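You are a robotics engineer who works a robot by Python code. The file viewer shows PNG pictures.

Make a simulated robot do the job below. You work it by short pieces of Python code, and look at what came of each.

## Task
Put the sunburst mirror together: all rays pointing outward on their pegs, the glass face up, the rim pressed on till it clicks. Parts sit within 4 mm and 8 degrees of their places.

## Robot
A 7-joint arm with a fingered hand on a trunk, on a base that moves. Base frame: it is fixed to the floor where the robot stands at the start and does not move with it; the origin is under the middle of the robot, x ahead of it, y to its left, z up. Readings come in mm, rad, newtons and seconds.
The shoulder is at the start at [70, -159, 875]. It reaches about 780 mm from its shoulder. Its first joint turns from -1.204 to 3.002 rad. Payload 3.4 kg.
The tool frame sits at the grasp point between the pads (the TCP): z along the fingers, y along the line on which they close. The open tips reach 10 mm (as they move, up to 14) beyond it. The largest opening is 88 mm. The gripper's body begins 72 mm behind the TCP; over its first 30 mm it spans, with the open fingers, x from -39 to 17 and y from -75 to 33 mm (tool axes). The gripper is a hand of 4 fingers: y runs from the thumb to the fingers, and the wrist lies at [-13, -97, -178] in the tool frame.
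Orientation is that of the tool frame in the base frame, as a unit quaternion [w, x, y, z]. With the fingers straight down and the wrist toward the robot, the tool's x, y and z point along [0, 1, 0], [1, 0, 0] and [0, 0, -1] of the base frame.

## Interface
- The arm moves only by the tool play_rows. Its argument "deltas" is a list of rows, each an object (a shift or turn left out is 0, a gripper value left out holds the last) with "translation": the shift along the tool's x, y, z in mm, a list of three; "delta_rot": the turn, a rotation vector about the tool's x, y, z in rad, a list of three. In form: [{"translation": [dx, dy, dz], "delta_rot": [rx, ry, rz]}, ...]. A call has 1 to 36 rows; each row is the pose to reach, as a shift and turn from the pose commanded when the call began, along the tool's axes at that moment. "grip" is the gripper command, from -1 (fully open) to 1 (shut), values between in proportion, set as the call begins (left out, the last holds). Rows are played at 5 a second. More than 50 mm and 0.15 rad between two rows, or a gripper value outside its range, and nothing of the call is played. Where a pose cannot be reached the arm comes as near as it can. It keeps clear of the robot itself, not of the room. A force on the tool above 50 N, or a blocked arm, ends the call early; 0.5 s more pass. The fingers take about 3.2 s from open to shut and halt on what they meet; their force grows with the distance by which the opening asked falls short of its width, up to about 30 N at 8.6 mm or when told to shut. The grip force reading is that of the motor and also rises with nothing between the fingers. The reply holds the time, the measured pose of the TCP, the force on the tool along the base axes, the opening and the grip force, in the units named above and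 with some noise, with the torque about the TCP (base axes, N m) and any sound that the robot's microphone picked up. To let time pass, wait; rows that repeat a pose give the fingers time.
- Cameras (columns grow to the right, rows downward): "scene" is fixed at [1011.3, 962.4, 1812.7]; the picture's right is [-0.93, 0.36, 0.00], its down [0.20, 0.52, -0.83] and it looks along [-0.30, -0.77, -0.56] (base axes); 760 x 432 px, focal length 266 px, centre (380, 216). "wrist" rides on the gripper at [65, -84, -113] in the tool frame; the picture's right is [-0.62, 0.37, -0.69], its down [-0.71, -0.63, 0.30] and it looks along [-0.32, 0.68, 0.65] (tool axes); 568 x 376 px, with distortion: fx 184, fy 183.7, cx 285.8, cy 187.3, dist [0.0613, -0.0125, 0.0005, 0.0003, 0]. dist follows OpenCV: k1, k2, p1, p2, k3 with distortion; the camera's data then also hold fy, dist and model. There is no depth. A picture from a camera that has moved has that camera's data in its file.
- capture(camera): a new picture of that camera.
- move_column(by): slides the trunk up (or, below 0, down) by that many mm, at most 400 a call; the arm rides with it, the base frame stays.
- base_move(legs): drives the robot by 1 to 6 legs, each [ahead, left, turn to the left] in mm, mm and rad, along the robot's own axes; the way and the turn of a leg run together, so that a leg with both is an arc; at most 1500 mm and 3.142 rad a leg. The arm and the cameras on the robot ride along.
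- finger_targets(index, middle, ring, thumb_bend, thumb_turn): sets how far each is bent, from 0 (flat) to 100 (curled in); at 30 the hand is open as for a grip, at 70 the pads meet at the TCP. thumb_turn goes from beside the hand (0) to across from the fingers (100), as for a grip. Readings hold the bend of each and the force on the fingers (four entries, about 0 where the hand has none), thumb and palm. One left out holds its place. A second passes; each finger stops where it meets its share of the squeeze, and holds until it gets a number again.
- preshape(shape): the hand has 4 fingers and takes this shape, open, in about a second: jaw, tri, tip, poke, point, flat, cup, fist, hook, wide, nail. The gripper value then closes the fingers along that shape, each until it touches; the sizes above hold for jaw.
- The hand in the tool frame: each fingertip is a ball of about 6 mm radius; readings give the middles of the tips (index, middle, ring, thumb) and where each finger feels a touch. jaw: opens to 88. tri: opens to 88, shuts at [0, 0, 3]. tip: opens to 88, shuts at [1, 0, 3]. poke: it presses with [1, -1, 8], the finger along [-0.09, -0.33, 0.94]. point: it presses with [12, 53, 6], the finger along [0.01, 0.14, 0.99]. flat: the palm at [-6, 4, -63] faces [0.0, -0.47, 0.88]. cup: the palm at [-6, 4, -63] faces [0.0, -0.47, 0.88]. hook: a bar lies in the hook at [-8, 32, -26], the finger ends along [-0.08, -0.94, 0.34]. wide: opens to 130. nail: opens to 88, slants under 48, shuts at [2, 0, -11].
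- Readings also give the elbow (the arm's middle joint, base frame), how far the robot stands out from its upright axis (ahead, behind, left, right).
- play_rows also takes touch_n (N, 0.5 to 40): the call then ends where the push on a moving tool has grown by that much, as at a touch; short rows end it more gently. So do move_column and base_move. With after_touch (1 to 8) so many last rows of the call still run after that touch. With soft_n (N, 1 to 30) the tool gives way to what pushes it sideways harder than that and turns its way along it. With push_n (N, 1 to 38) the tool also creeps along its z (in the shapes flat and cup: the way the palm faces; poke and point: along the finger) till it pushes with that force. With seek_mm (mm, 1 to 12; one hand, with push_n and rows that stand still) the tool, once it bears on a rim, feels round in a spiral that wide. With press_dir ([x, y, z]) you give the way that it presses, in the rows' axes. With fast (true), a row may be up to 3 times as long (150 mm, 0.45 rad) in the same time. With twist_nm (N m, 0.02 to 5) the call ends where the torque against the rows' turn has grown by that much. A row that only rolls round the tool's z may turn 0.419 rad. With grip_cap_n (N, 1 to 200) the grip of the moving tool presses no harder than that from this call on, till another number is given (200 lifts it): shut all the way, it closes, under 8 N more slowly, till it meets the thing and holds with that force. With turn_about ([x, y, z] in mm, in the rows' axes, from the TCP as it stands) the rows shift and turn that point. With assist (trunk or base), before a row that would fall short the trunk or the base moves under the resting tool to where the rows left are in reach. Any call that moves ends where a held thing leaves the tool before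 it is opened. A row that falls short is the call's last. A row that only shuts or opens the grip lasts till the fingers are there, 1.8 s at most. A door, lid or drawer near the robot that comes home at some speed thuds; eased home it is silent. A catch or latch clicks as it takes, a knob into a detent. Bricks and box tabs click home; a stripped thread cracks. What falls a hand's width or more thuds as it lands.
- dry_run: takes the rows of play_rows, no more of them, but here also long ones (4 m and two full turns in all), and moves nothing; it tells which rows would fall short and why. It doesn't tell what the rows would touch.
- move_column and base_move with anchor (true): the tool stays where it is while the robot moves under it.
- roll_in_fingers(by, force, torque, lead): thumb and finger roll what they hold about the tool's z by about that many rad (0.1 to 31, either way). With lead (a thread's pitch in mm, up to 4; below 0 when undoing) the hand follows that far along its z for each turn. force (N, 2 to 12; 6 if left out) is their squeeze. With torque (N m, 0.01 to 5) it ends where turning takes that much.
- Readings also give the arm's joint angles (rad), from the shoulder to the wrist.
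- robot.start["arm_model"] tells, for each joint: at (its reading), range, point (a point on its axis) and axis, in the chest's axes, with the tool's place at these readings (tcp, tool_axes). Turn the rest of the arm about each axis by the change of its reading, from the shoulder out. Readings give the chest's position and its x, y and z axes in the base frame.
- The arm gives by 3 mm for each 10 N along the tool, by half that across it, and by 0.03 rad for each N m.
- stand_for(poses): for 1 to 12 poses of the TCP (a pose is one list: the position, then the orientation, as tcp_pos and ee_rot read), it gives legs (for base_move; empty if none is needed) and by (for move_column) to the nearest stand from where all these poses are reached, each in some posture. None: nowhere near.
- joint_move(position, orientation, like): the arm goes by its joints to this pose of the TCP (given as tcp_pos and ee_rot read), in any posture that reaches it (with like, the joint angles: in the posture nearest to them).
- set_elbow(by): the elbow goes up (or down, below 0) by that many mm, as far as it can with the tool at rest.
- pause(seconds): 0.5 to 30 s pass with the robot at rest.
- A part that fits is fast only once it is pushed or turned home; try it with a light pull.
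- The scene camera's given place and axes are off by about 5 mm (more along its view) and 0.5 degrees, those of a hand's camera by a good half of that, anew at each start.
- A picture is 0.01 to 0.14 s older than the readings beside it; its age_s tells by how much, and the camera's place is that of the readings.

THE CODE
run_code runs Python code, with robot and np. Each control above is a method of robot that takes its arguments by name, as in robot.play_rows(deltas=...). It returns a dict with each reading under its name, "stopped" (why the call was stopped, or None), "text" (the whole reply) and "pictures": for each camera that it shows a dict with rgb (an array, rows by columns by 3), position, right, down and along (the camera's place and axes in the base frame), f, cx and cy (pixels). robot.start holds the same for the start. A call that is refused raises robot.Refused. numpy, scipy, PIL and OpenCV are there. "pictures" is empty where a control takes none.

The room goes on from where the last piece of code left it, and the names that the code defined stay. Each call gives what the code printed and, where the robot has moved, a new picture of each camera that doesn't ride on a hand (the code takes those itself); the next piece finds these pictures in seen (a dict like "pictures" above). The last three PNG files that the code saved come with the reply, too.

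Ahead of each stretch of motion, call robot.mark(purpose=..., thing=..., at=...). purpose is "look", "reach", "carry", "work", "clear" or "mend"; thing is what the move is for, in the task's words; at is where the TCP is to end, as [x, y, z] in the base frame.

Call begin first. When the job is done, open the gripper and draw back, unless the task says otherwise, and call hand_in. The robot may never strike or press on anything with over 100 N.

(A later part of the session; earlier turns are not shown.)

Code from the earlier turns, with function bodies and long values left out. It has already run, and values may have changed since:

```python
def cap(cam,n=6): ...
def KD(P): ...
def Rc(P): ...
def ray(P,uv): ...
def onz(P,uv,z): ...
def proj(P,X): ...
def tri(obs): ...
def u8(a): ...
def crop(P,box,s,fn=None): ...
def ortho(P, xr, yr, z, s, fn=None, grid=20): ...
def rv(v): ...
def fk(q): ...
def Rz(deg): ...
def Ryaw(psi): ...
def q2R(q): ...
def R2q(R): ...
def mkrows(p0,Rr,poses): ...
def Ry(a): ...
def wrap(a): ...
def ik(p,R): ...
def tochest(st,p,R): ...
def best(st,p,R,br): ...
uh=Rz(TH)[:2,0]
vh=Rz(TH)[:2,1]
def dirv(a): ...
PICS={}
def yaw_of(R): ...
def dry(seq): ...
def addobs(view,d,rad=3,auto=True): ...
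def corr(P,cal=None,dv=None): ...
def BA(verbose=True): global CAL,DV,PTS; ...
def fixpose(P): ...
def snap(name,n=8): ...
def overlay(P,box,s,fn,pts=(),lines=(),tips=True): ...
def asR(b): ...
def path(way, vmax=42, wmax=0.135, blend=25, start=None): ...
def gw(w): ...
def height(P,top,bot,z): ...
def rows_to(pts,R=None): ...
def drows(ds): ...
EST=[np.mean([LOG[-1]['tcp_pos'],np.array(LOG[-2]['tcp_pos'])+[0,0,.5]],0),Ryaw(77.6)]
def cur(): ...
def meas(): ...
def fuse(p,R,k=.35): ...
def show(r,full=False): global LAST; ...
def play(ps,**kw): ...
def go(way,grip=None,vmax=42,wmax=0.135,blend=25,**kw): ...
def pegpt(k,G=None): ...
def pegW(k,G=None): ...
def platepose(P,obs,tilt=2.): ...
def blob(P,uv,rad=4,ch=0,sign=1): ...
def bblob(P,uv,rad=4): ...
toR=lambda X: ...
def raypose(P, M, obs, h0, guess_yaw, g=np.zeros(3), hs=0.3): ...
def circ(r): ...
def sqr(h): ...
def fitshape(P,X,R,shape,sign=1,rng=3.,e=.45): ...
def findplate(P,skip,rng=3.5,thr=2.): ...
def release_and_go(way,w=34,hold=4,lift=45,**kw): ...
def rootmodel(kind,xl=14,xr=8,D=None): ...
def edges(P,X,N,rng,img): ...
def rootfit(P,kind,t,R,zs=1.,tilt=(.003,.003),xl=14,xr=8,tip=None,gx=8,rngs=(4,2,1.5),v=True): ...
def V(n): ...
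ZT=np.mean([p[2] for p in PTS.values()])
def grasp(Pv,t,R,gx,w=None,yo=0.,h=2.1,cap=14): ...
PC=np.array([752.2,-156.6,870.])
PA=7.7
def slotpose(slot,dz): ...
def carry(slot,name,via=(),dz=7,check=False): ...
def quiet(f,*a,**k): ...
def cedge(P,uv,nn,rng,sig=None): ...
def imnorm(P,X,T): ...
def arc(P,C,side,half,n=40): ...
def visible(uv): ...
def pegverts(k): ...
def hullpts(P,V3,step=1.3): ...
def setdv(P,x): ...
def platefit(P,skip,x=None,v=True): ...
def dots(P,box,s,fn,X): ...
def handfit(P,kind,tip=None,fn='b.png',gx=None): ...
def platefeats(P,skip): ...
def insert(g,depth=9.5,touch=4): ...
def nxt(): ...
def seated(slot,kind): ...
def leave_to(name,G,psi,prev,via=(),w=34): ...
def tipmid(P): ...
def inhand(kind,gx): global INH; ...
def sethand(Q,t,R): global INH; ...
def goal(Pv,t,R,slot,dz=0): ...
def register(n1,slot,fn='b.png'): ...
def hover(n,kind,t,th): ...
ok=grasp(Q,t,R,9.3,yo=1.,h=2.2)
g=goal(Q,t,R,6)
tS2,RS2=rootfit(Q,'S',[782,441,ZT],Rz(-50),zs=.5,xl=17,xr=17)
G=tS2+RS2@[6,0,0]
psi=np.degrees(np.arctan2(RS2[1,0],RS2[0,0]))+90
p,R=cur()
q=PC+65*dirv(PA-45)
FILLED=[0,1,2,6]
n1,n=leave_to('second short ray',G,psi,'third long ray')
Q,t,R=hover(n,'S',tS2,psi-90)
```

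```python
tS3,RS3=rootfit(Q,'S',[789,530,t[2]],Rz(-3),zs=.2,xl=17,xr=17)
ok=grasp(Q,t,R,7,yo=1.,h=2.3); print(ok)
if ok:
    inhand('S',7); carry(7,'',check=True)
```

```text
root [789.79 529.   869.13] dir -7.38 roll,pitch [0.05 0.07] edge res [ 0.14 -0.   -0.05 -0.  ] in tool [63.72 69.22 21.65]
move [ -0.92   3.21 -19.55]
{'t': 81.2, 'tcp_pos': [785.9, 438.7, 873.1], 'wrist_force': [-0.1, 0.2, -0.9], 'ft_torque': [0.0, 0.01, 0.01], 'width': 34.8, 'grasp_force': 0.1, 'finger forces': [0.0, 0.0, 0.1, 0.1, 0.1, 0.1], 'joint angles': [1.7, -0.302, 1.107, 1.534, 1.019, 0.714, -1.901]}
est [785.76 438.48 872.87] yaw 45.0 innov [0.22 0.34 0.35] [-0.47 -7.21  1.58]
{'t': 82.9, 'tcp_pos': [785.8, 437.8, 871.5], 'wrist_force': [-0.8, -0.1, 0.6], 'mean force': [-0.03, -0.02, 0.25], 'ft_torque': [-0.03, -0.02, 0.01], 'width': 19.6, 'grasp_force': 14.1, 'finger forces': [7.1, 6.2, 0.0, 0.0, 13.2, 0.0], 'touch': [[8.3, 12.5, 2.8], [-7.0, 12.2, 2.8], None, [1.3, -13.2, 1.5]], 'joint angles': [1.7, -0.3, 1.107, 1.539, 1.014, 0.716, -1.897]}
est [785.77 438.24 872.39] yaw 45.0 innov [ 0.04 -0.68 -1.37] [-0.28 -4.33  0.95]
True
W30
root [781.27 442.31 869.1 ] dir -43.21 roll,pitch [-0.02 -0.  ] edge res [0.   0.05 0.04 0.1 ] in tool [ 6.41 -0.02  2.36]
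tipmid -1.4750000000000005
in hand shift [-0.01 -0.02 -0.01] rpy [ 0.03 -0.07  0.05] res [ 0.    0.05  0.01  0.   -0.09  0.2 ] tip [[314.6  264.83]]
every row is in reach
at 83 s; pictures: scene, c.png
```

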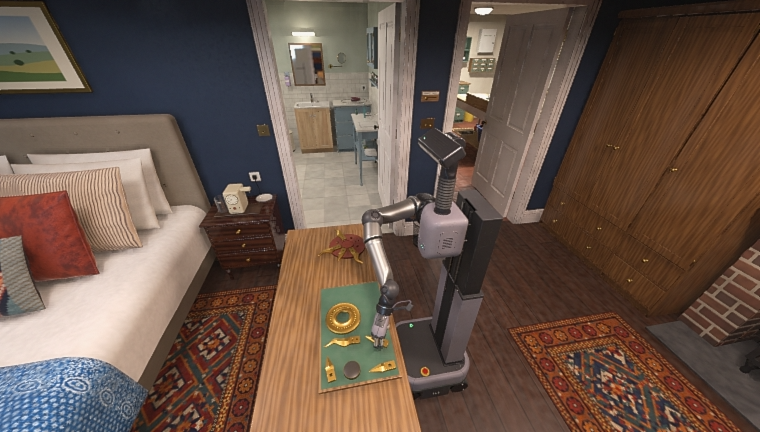

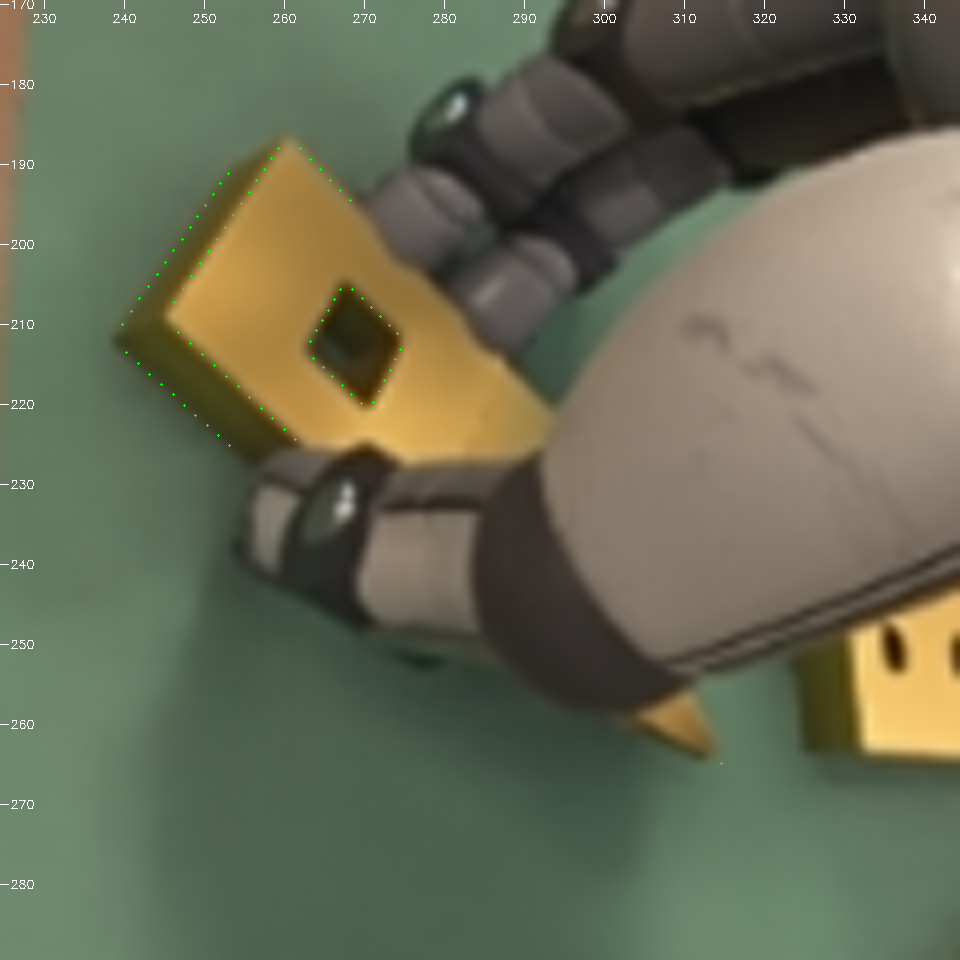

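```python
carry(7,'second short ray',dz=8)
n=nxt(); Q=platefit(PICS[n],FILLED+[7]); dots(Q,(60,70,300,320),4,'a.png',Q['X']); t,R=handfit(Q,'S')
```

```text
{'t': 89.0, 'tcp_pos': [805.5, -196.7, 889.8], 'wrist_force': [0.9, 0.2, -0.4], 'ft_torque': [0.03, 0.0, 0.04], 'width': 19.6, 'grasp_force': 14.2, 'finger forces': [7.1, 6.2, 0.1, 0.0, 13.2, 0.0], 'touch': [[6.4, 12.0, 2.7], [-7.0, 11.7, 2.9], None, [0.1, -13.3, 2.5]], 'joint angles': [2.176, 0.572, -0.222, 1.382, 0.689, -0.904, -2.183]}
est [ 804.59 -196.49  889.54] yaw 51.0 innov [ 1.39 -0.32  0.4 ] [1.05 4.91 2.33]
W31
plate dv [-0.82  0.29 -1.67 -0.31  0.88 -3.63] mad 0.21 {"('a', 4)": -0.56, "('b', 4)": -0.63, "('s', 3)": -0.33, "('s', 5)": -0.05, 'hif': -0.18, 'hin': -0.31, 'ho': -0.02, 'ray0': -0.01, 'ray1': -0.0, 'ray2': -0.01, 'ray6': -0.08}
in hand shift [-0.17  0.03 -0.03] rpy [-0.24 -0.28 -0.47] res [ 0.05 -0.06 -0.1  -0.01 -0.32  0.39] tip [[314.55 265.5 ]]
at 89 s; pictures: scene, a.png, b.png
```

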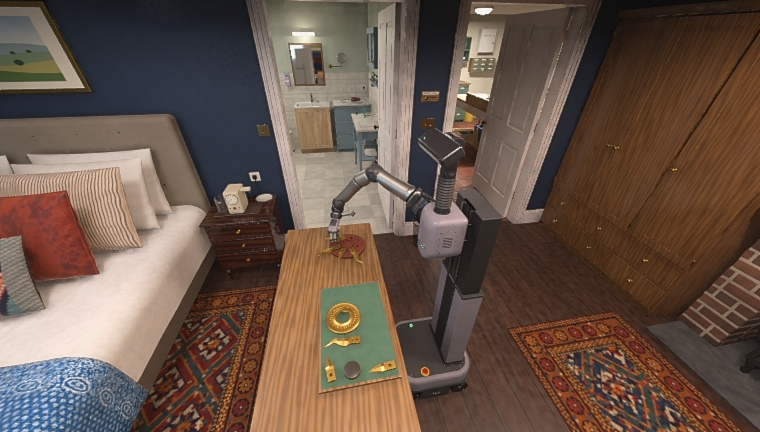

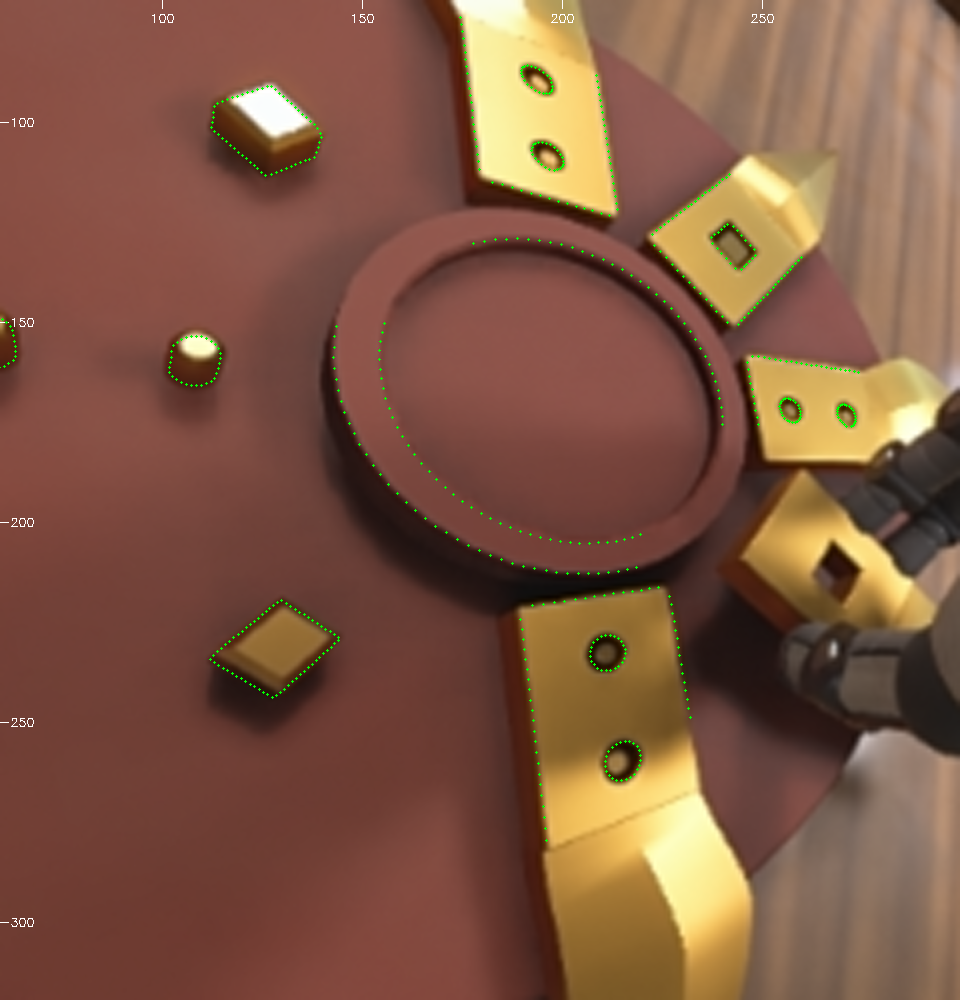

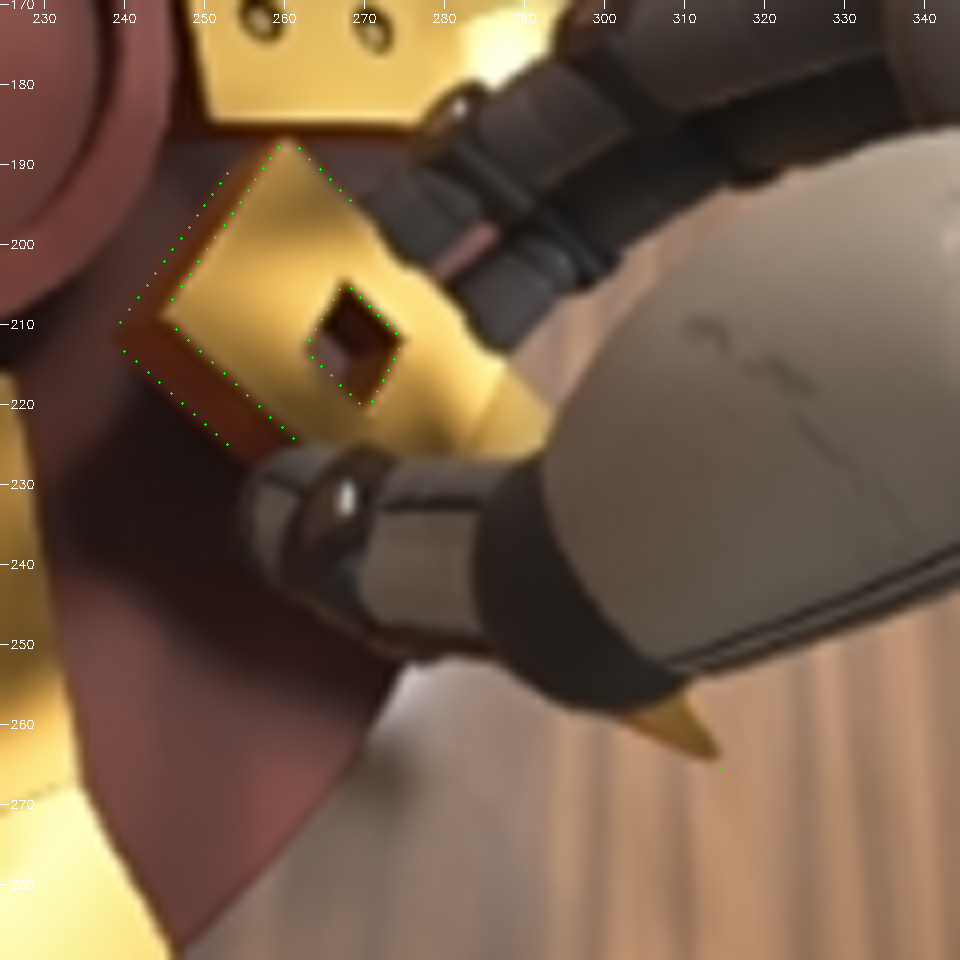

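```python
t,R=handfit(Q,'S',(314.7,265)); print(tipmid(Q),Q['tR'].T@(t-Q['tp'])); g=goal(Q,t,R,7); sethand(Q,t,R)
insert(g); t,R=seated(7,'S')
S=cap('scene',8); ortho(S,(740,1060),(330,570),ZT,3.5,'c.png',20)
```

```text
in hand shift [-0.14  0.06 -0.03] rpy [-0.2  -0.3  -0.13] res [ 0.08 -0.01 -0.09  0.01 -0.31  0.41] tip [[314.69 265.03]]
-1.325000000000001 [ 6.56 -0.07  2.4 ]
move [-0.41  0.38 -6.63] [ 0.28 -0.25  0.18]
{'t': 90.8, 'tcp_pos': [805.4, -196.0, 874.1], 'wrist_force': [-0.4, -0.4, 2.2], 'ft_torque': [0.0, 0.03, -0.03], 'width': 19.6, 'grasp_force': 13.4, 'finger forces': [7.0, 6.1, 0.1, 0.0, 14.1, 0.1], 'touch': [[8.1, 12.2, 2.8], [-7.3, 12.2, 2.4], None, [-0.9, -13.9, 3.4]], 'joint angles': [2.135, 0.593, -0.192, 1.367, 0.695, -0.888, -2.206]}
est [ 804.61 -196.07  873.65] yaw 51.2 innov [1.22 0.11 0.7 ] [ 0.12  1.62 -1.68]
W32
in hand shift [0.13 0.2  0.05] rpy [-0.05  0.39  0.29] res [-0.02  0.03  0.02  0.06  0.11  0.43] tip [[314.41 264.41]]
ray minus peg [0.13 0.29 1.57] dir -359.90796153095715
at 91 s; pictures: scene, b.png, a.png, c.png
```

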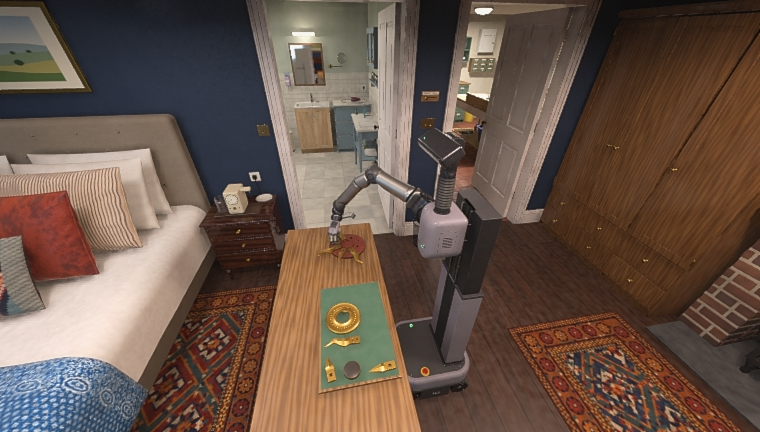

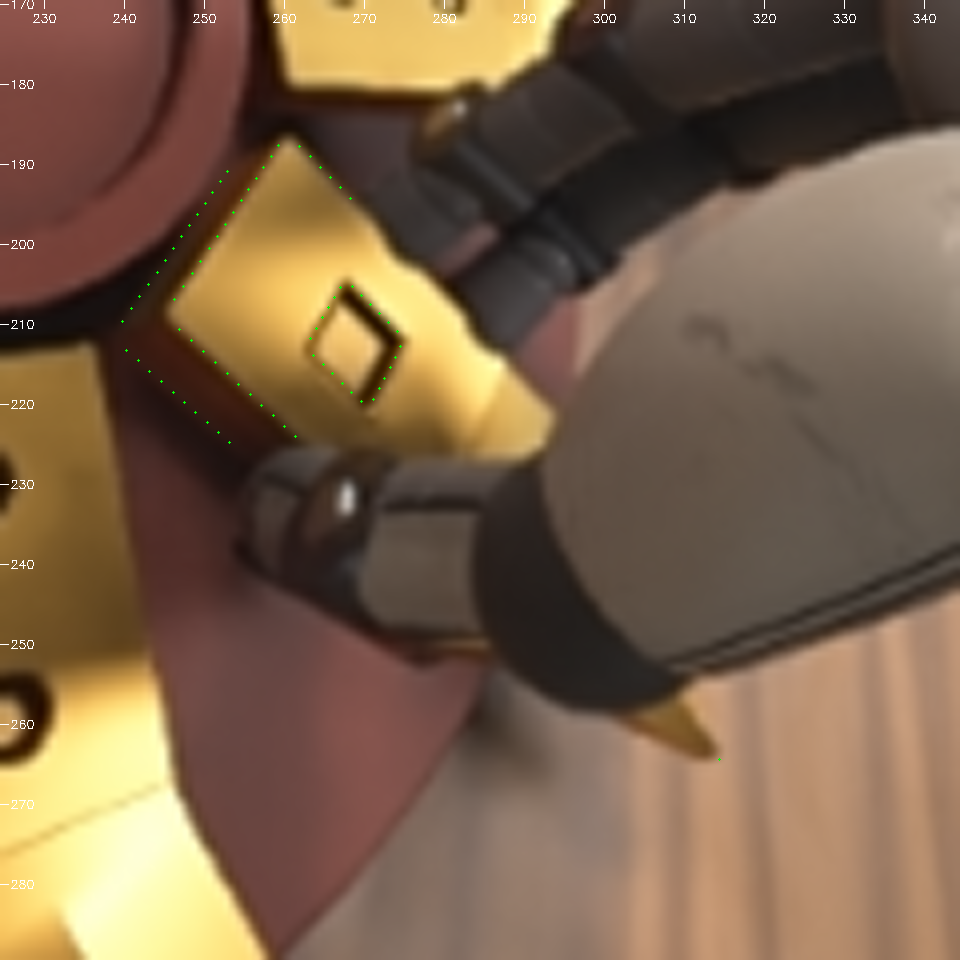

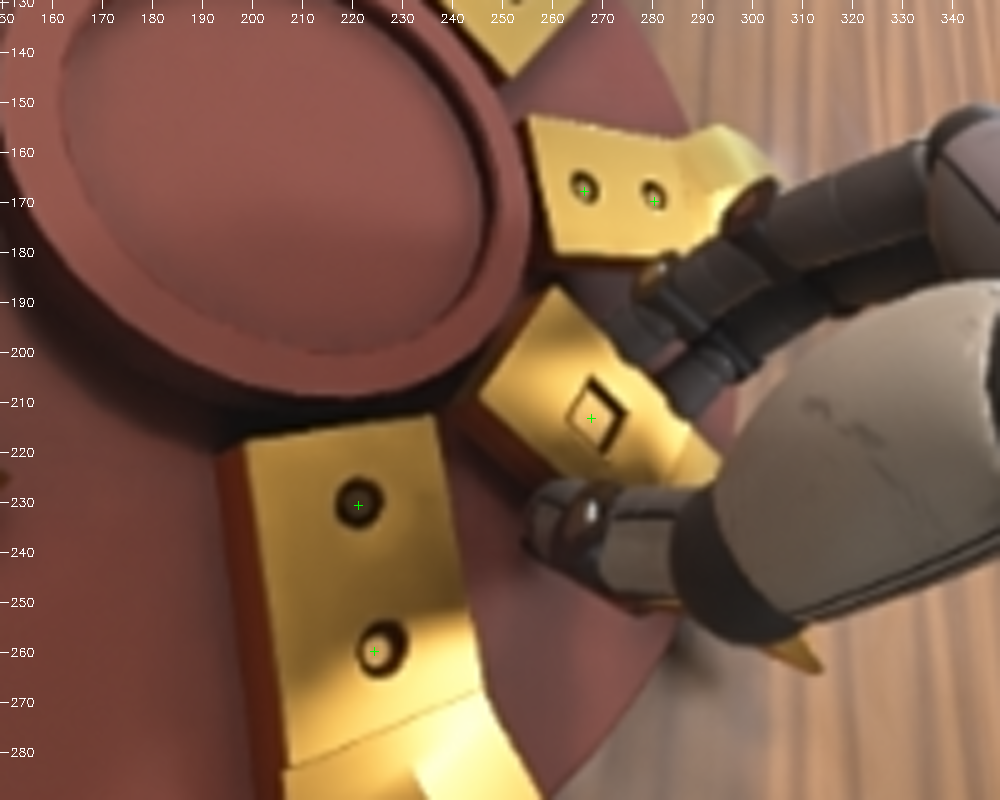

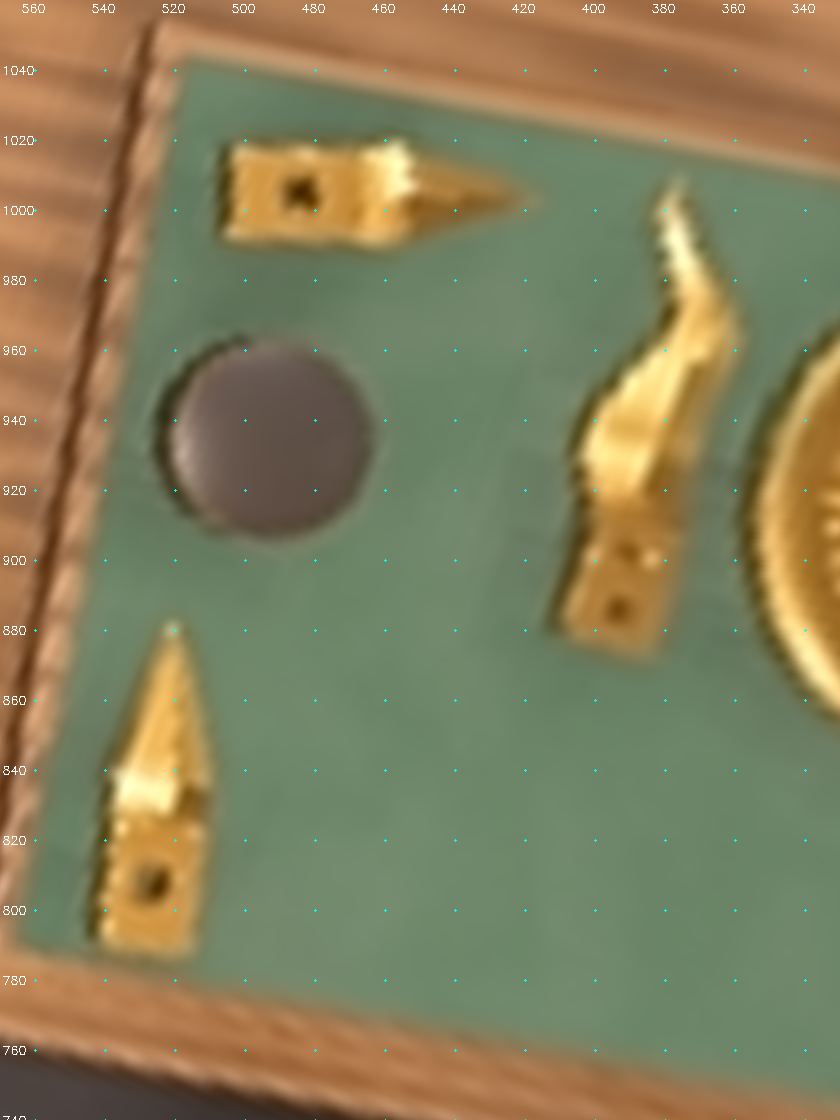

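```python
L4=np.array([886,393.5]); S3=(tS3+RS3@[6,0,0])[:2]; S4=np.array([987,482.]); GL=np.array([917,495.])
def leg(a,pa,slot):
    q=(PC+(68 if slot%2==0 else 65)*dirv(PA+45*slot))[:2]; pq=PA+45*slot+90
    return [([*a,920],pa),([*a,870],pa),([*a,920],pa),([*q,920],pq),([*q,870],pq),([*q,920],pq)]
p,R=cur()
for sh in(170,210):
    d=np.r_[vh*sh,0]; print(sh)
    dry([(p+[0,0,50],R)]+[(np.array(a)-d,b) for a,b in leg(L4,79,4)+leg(S3,82.6,5)])
    dry([(p+[0,0,50],R)]+[(np.array(a)-d,b) for a,b in leg(S3,82.6,5)+leg(S4,-1,3)])
    dry([(p+[0,0,50],R)]+[(np.array(a)-d,b) for a,b in leg(S4,-1,3)+[([*GL,920],20),([*GL,870],20),([*GL,920],20),([*PC[:2],920],-30),([*PC[:2],870],-30)]])
```

```text
170
would fall short: row 8, 9, 10, 11 (row 8: joint 4 at its end (1 is at the shoulder); short by 504.0 mm and 2.059 rad; another posture of the arm reaches the last pose; with assist the robot looks for a place from which the rows are in reach)
every row is in reach
every row is in reach
210
would fall short: row 8 (row 8: joint 4 at its end (1 is at the shoulder); short by 453.0 mm and 1.868 rad; another posture of the arm reaches the last pose; with assist the robot looks for a place from which the rows are in reach)
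every row is in reach
every row is in reach
at 91 s; pictures: scene
```

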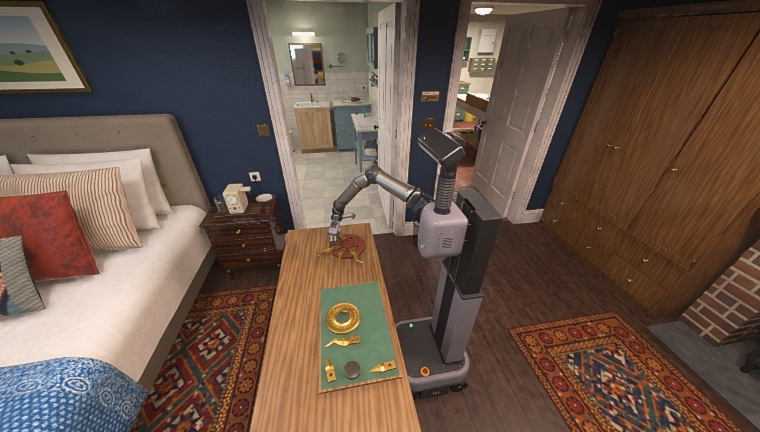

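```python
def via(a,pa,slot):
    q=(PC+66*dirv(PA+45*slot))[:2]; pq=(PA+45*slot+90+180)%360-180; m=(np.array(a)+q)/2; u=m@uh
    return [([*(m+max(0,780-u)*uh),922],(pa+pq)/2)]
def leg2(a,pa,slot):
    l=leg(a,pa,slot); return l[:3]+via(a,pa,slot)+l[3:]
for sh in(180,210):
    d=np.r_[vh*sh,0]; print(sh)
    dry([(p+[0,0,50],R)]+[(np.array(a)-d,b) for a,b in leg2(S3,82.6,5)+via(L4,79,5)+leg2(L4,79,4)])
    dry([(p+[0,0,50],R)]+[(np.array(a)-d,b) for a,b in leg2(L4,79,4)+via(S4,-1,4)+leg2(S4,-1,3)+[([*GL,920],20)]])
```

```text
180
every row is in reach
every row is in reach
210
every row is in reach
every row is in reach
at 91 s; pictures: scene
```

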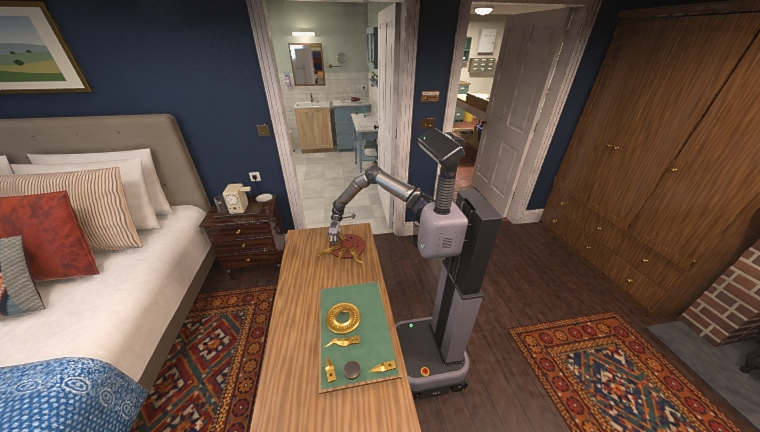

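```python
FILLED=[0,1,2,6,7]
p,R=cur()
robot.mark(purpose='clear',thing='second short ray',at=(p+[0,0,52]).tolist())
play([(p+[0,0,.7],R)]*4+[(p+[0,0,z],R) for z in(7,22,42,52)],grip=gw(34))
n1=nxt(); register(n1,7)
robot.mark(purpose='reach',thing='third short ray',at=[*S3,872])
r=robot.base_move(legs=[[0,190,0]]); show(r); print(r['robot x, y, heading'],r['chest position']); EST[0],EST[1]=meas()
def dryrows(way,**kw):
    p,R=cur(); ps=path(way,**kw); tx=robot.dry_run(deltas=mkrows(p,R,ps))['text'].split('\nfingertips')[0]; print(len(ps),tx); return tx.startswith('every')
way=[([*S3,922],82.6),([*S3,893],82.6)]
if not r['stopped'] and dryrows(way,blend=22):
    go(way,blend=22); n=nxt(); Q,t,R=hover(n,'S',tS3,-7.4); crop(Q,(0,0,568,376),2,'c.png')
```

```text
{'t': 93.8, 'tcp_pos': [804.9, -196.8, 923.0], 'wrist_force': [-0.1, 0.1, -0.6], 'ft_torque': [-0.01, 0.01, -0.02], 'width': 34.8, 'grasp_force': 0.1, 'finger forces': [0.1, 0.0, 0.1, 0.1, 0.0, 0.1], 'joint angles': [2.272, 0.546, -0.271, 1.417, 0.679, -0.946, -2.149]}
est [ 804.71 -196.33  924.72] yaw 51.1 innov [ 0.29 -0.73 -2.65] [ 0.07  0.97 -1.01]
W33
root [ 799.91 -191.88  871.  ] dir -37.27 roll,pitch [ 0.08 -0.01] edge res [-0.04 -0.09 -0.02  0.27] in tool [ 7.07  0.24 52.6 ]
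vs peg [0.78 0.47 1.  ] dv [ 0.14  1.09  1.01 -5.63  2.23 -3.16]
{'t': 95.7, 'tcp_pos': [842.6, -12.3, 924.7], 'wrist_force': [0.3, -0.7, 1.4], 'ft_torque': [-0.02, 0.0, 0.0], 'width': 34.8, 'grasp_force': 0.0, 'finger forces': [0.0, 0.1, 0.0, 0.1, 0.0, 0.1], 'joint angles': [2.274, 0.545, -0.272, 1.415, 0.679, -0.948, -2.145]}
[420.8, 404.3, -0.206] [422.4, 400.9, 1165.7]
16 every row is in reach
{'t': 100.2, 'tcp_pos': [796.2, 525.9, 892.4], 'wrist_force': [0.3, 0.3, -0.7], 'ft_torque': [0.0, -0.02, 0.02], 'width': 34.8, 'grasp_force': 0.0, 'finger forces': [0.1, 0.0, 0.0, 0.0, 0.1, 0.1], 'joint angles': [2.213, -0.291, 0.672, 1.791, 1.03, -0.213, -2.059]}
est [795.9  527.41 892.79] yaw 82.5 innov [ 0.46 -2.33 -0.6 ] [-2.    0.13 -4.91]
W34
root [790.34 529.13 871.11] dir -7.69 roll,pitch [ 0.03 -0.  ] edge res [-0.   -0.04  0.    0.04] in tool [ 6.23  2.47 21.29]
at 100 s; pictures: scene, b.png, a.png, c.png
```

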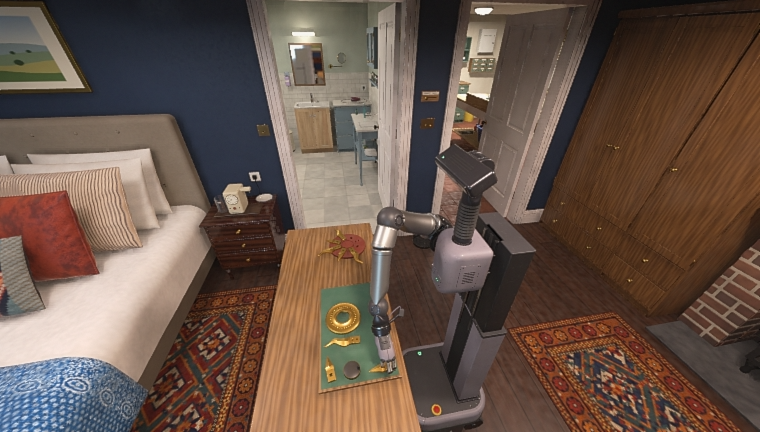

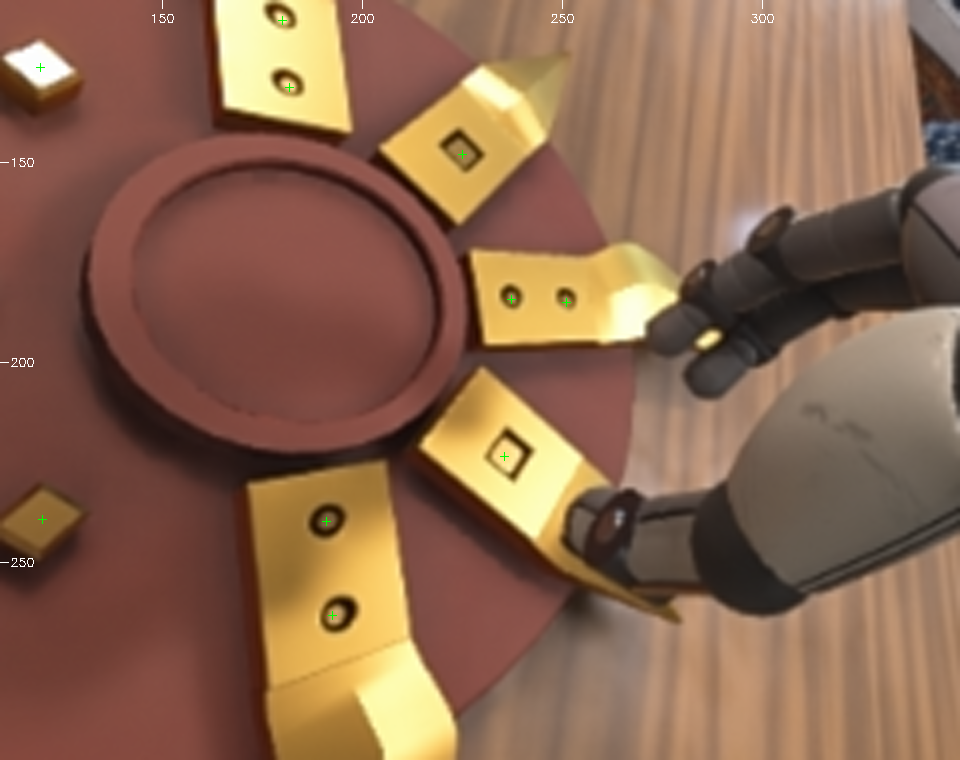

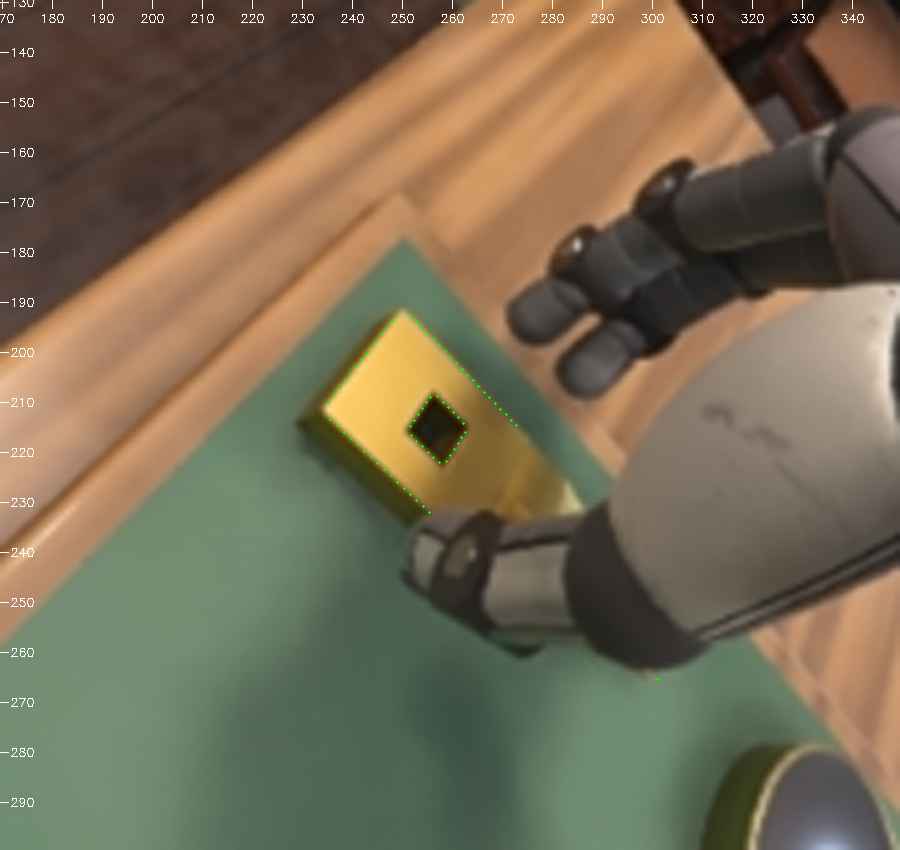

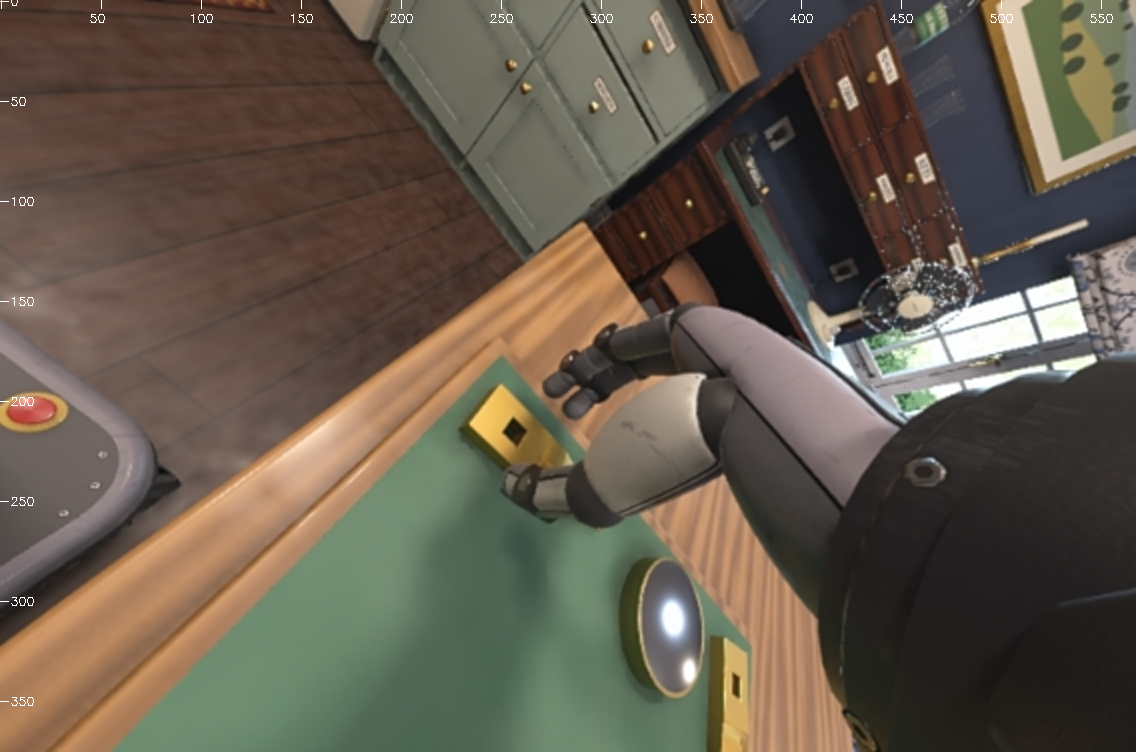

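```python
Q34=Q; z34=t[2]
def carry(slot,name,dz=8):
    p,R=cur(); q,Rq=slotpose(slot,dz); way=[(p+[0,0,45],R)]+via(p[:2],yaw_of(R),slot)+[([q[0],q[1],922],Rq),(q,Rq)]
    if not dryrows(way,vmax=38,blend=22): return False
    robot.mark(purpose='carry',thing=name,at=slotpose(slot,-8)[0].tolist()); r=go(way,vmax=38,blend=22); return not r['stopped']
ok=grasp(Q,t,R,7,yo=1.,h=2.3); print(ok)
if ok:
    inhand('S',7)
    if carry(5,'third short ray'):
        n=nxt(); Q=platefit(PICS[n],FILLED+[5]); dots(Q,(60,70,300,320),4,'a.png',Q['X']); t,R=handfit(Q,'S')
```

```text
move [  0.94   1.3  -18.99]
{'t': 101.9, 'tcp_pos': [797.5, 526.8, 872.1], 'wrist_force': [-0.1, 0.7, 1.0], 'ft_torque': [0.03, 0.0, -0.04], 'width': 34.8, 'grasp_force': 0.1, 'finger forces': [0.4, 0.0, 0.0, 0.0, 0.1, 0.0], 'touch': [[10.6, 24.1, 10.7], None, None, None], 'joint angles': [2.133, -0.281, 0.667, 1.763, 1.012, -0.176, -2.093]}
est [797.07 528.05 873.2 ] yaw 82.4 innov [ 0.66 -1.92 -1.7 ] [-3.6   1.15 -2.31]
{'t': 103.5, 'tcp_pos': [797.6, 526.6, 872.0], 'wrist_force': [-0.5, -0.6, 1.2], 'mean force': [0.18, 0.35, 1.02], 'ft_torque': [0.02, 0.0, 0.0], 'width': 20.1, 'grasp_force': 13.5, 'finger forces': [7.9, 5.9, 0.1, 0.0, 13.1, 0.1], 'touch': [[7.8, 12.4, 4.3], [-7.0, 12.0, 2.4], None, [-0.4, -15.2, 2.7]], 'joint angles': [2.133, -0.281, 0.667, 1.763, 1.012, -0.175, -2.093]}
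est [797.26 527.54 872.78] yaw 82.4 innov [ 0.53 -1.45 -1.2 ] [-2.16  0.69 -1.38]
True
W35
root [790.2  527.02 869.7 ] dir -6.22 roll,pitch [0.   0.01] edge res [ 0.    0.01 -0.01  0.  ] in tool [ 7.39 -0.56  2.31]
tipmid -2.000000000000001
in hand shift [ 0.01 -0.02 -0.01] rpy [ 0.09 -0.13 -0.02] res [ 0.08  0.11  0.1   0.11 -0.1   0.1 ] tip [[314.29 265.13]]
24 every row is in reach
{'t': 109.4, 'tcp_pos': [710.7, -209.1, 886.0], 'wrist_force': [0.4, 0.0, -0.3], 'ft_torque': [0.01, 0.02, 0.02], 'width': 19.5, 'grasp_force': 14.2, 'finger forces': [7.1, 6.0, 0.0, 0.0, 13.0, 0.0], 'touch': [[8.5, 10.0, 4.5], [-6.6, 11.9, 3.3], None, [-0.4, -16.1, 2.6]], 'joint angles': [2.672, 0.949, -0.607, 1.614, 1.29, -0.035, -1.944]}
est [ 711.72 -209.46  888.15] yaw -38.6 innov [-1.56  0.55 -3.3 ] [-0.61  1.38  6.06]
W36
plate dv [-0.71  3.5  -1.84 -9.9  -8.9  -4.92] mad 0.20 {"('a', 4)": -0.39, "('b', 4)": -0.21, "('s', 3)": 0.02, 'hif': -0.58, 'hin': -0.12, 'ho': -0.1, 'ray0': -0.1, 'ray1': 0.09, 'ray2': -0.29, 'ray6': 0.11, 'ray7': 0.15}
in hand shift [-0.01  0.41  0.03] rpy [0.22 0.14 0.77] res [ 0.1   0.21  0.09  0.1  -0.09  0.19] tip [[314.03 264.12]]
at 109 s; pictures: scene, c.png, a.png, b.png
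```

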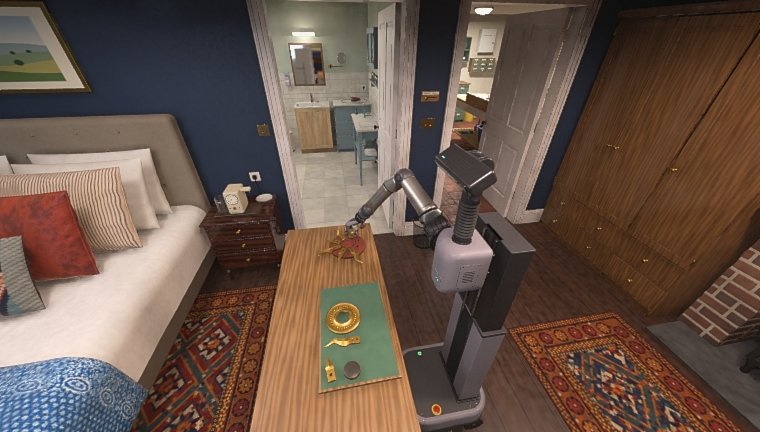

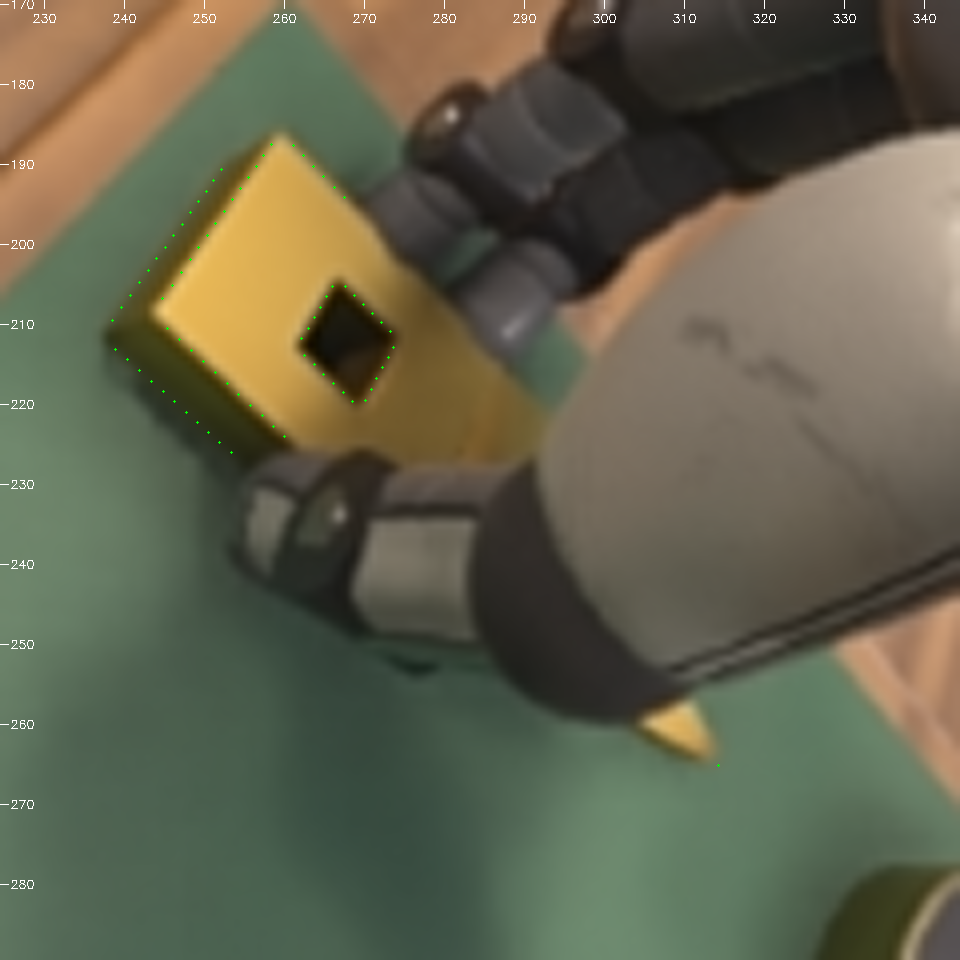

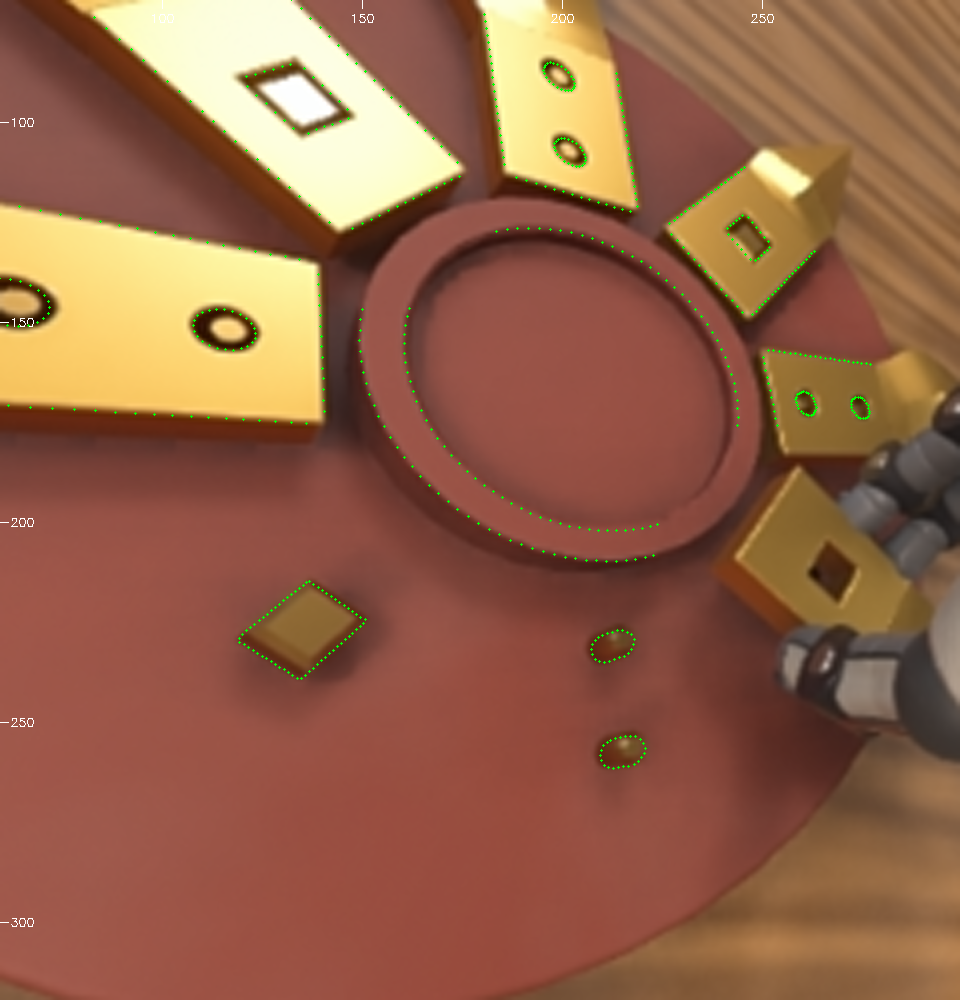

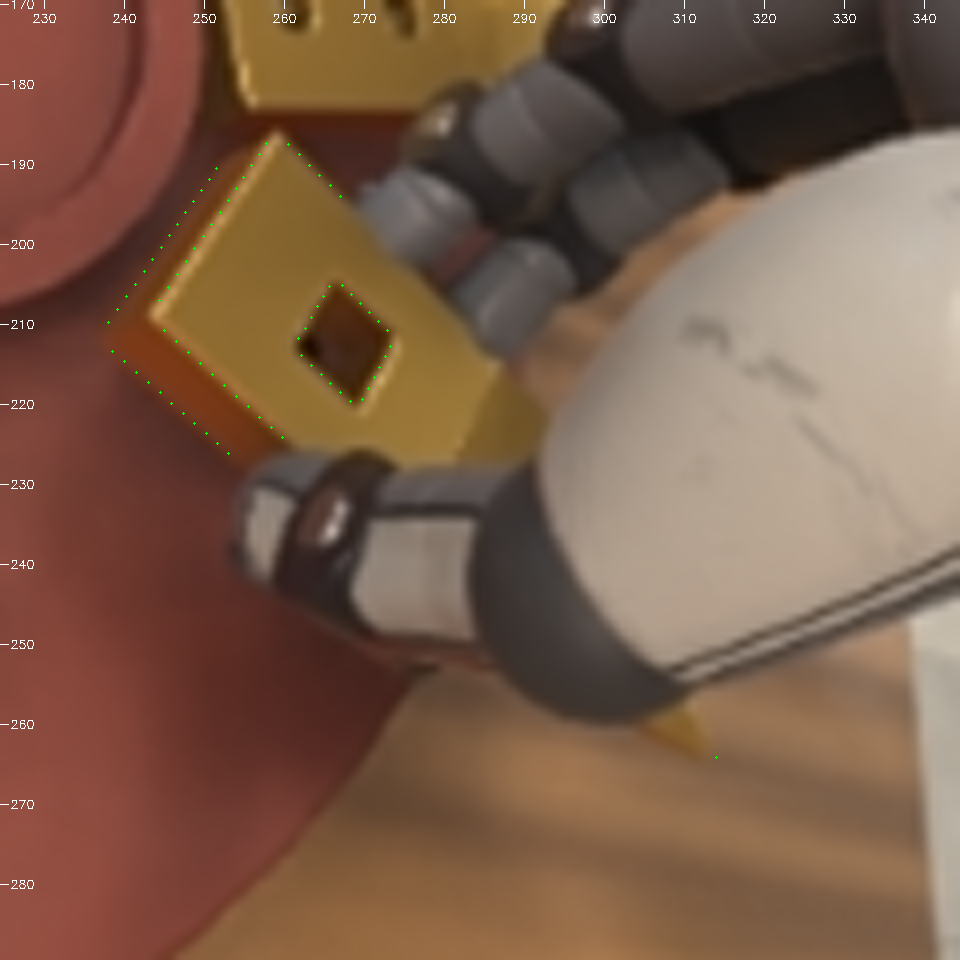

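```python
t,R=handfit(Q,'S',(313.6,264.5)); print(tipmid(Q),Q['tR'].T@(t-Q['tp'])); g=goal(Q,t,R,5); sethand(Q,t,R)
insert(g); t,R=seated(5,'S')
tS4,RS4=rootfit(Q34,'S',onz(Q34,(368,342.5),z34),Rz(-91),zs=.2,xl=17,xr=17)
ortho(Q34,(850,1030),(430,550),z34,5,'c.png',10)
```

```text
in hand shift [-0.06  0.48  0.07] rpy [0.2  0.41 0.53] res [ 0.09  0.2   0.1   0.1  -0.11  0.2 ] tip [[313.63 264.47]]
-1.8750000000000009 [ 7.73 -0.91  2.23]
move [ 1.71 -3.15 -4.12] [-0.1   0.42 -0.56]
{'stopped': "stopped in row 8: the force on the tool changed by as much as was asked; the commanded pose now lies on the row's line, as far along as the tool got", 't': 111.4, 'tcp_pos': [715.0, -212.2, 881.1], 'wrist_force': [-1.3, 0.5, 0.4], 'ft_torque': [-0.01, 0.02, 0.0], 'width': 18.7, 'grasp_force': 13.9, 'finger forces': [6.8, 5.8, 0.0, 0.0, 14.2, 0.1], 'touch': [[7.8, 11.8, 2.9], [-6.5, 10.8, 3.1], None, [0.6, -15.6, 1.8]], 'joint angles': [2.63, 0.956, -0.576, 1.588, 1.288, -0.035, -1.929]}
est [ 713.97 -212.46  881.1 ] yaw -39.1 innov [1.58 0.41 0.  ] [ 3.17 -5.64  1.84]
W37
in hand shift [-0.35  0.1  -0.09] rpy [ 0.11 -0.77  0.74] res [ 0.11  0.09  0.09  0.15 -0.17  0.19] tip [[314.69 263.95]]
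ray minus peg [1.1  0.64 8.04] dir -359.1950575133806
root [988.24 487.3  871.19] dir -91.55 roll,pitch [0.52 0.03] edge res [ 0.   -0.12 -0.14 -0.12] in tool [-195.48  -12.63   21.1 ]
at 111 s; pictures: scene, b.png, a.png, c.png
```

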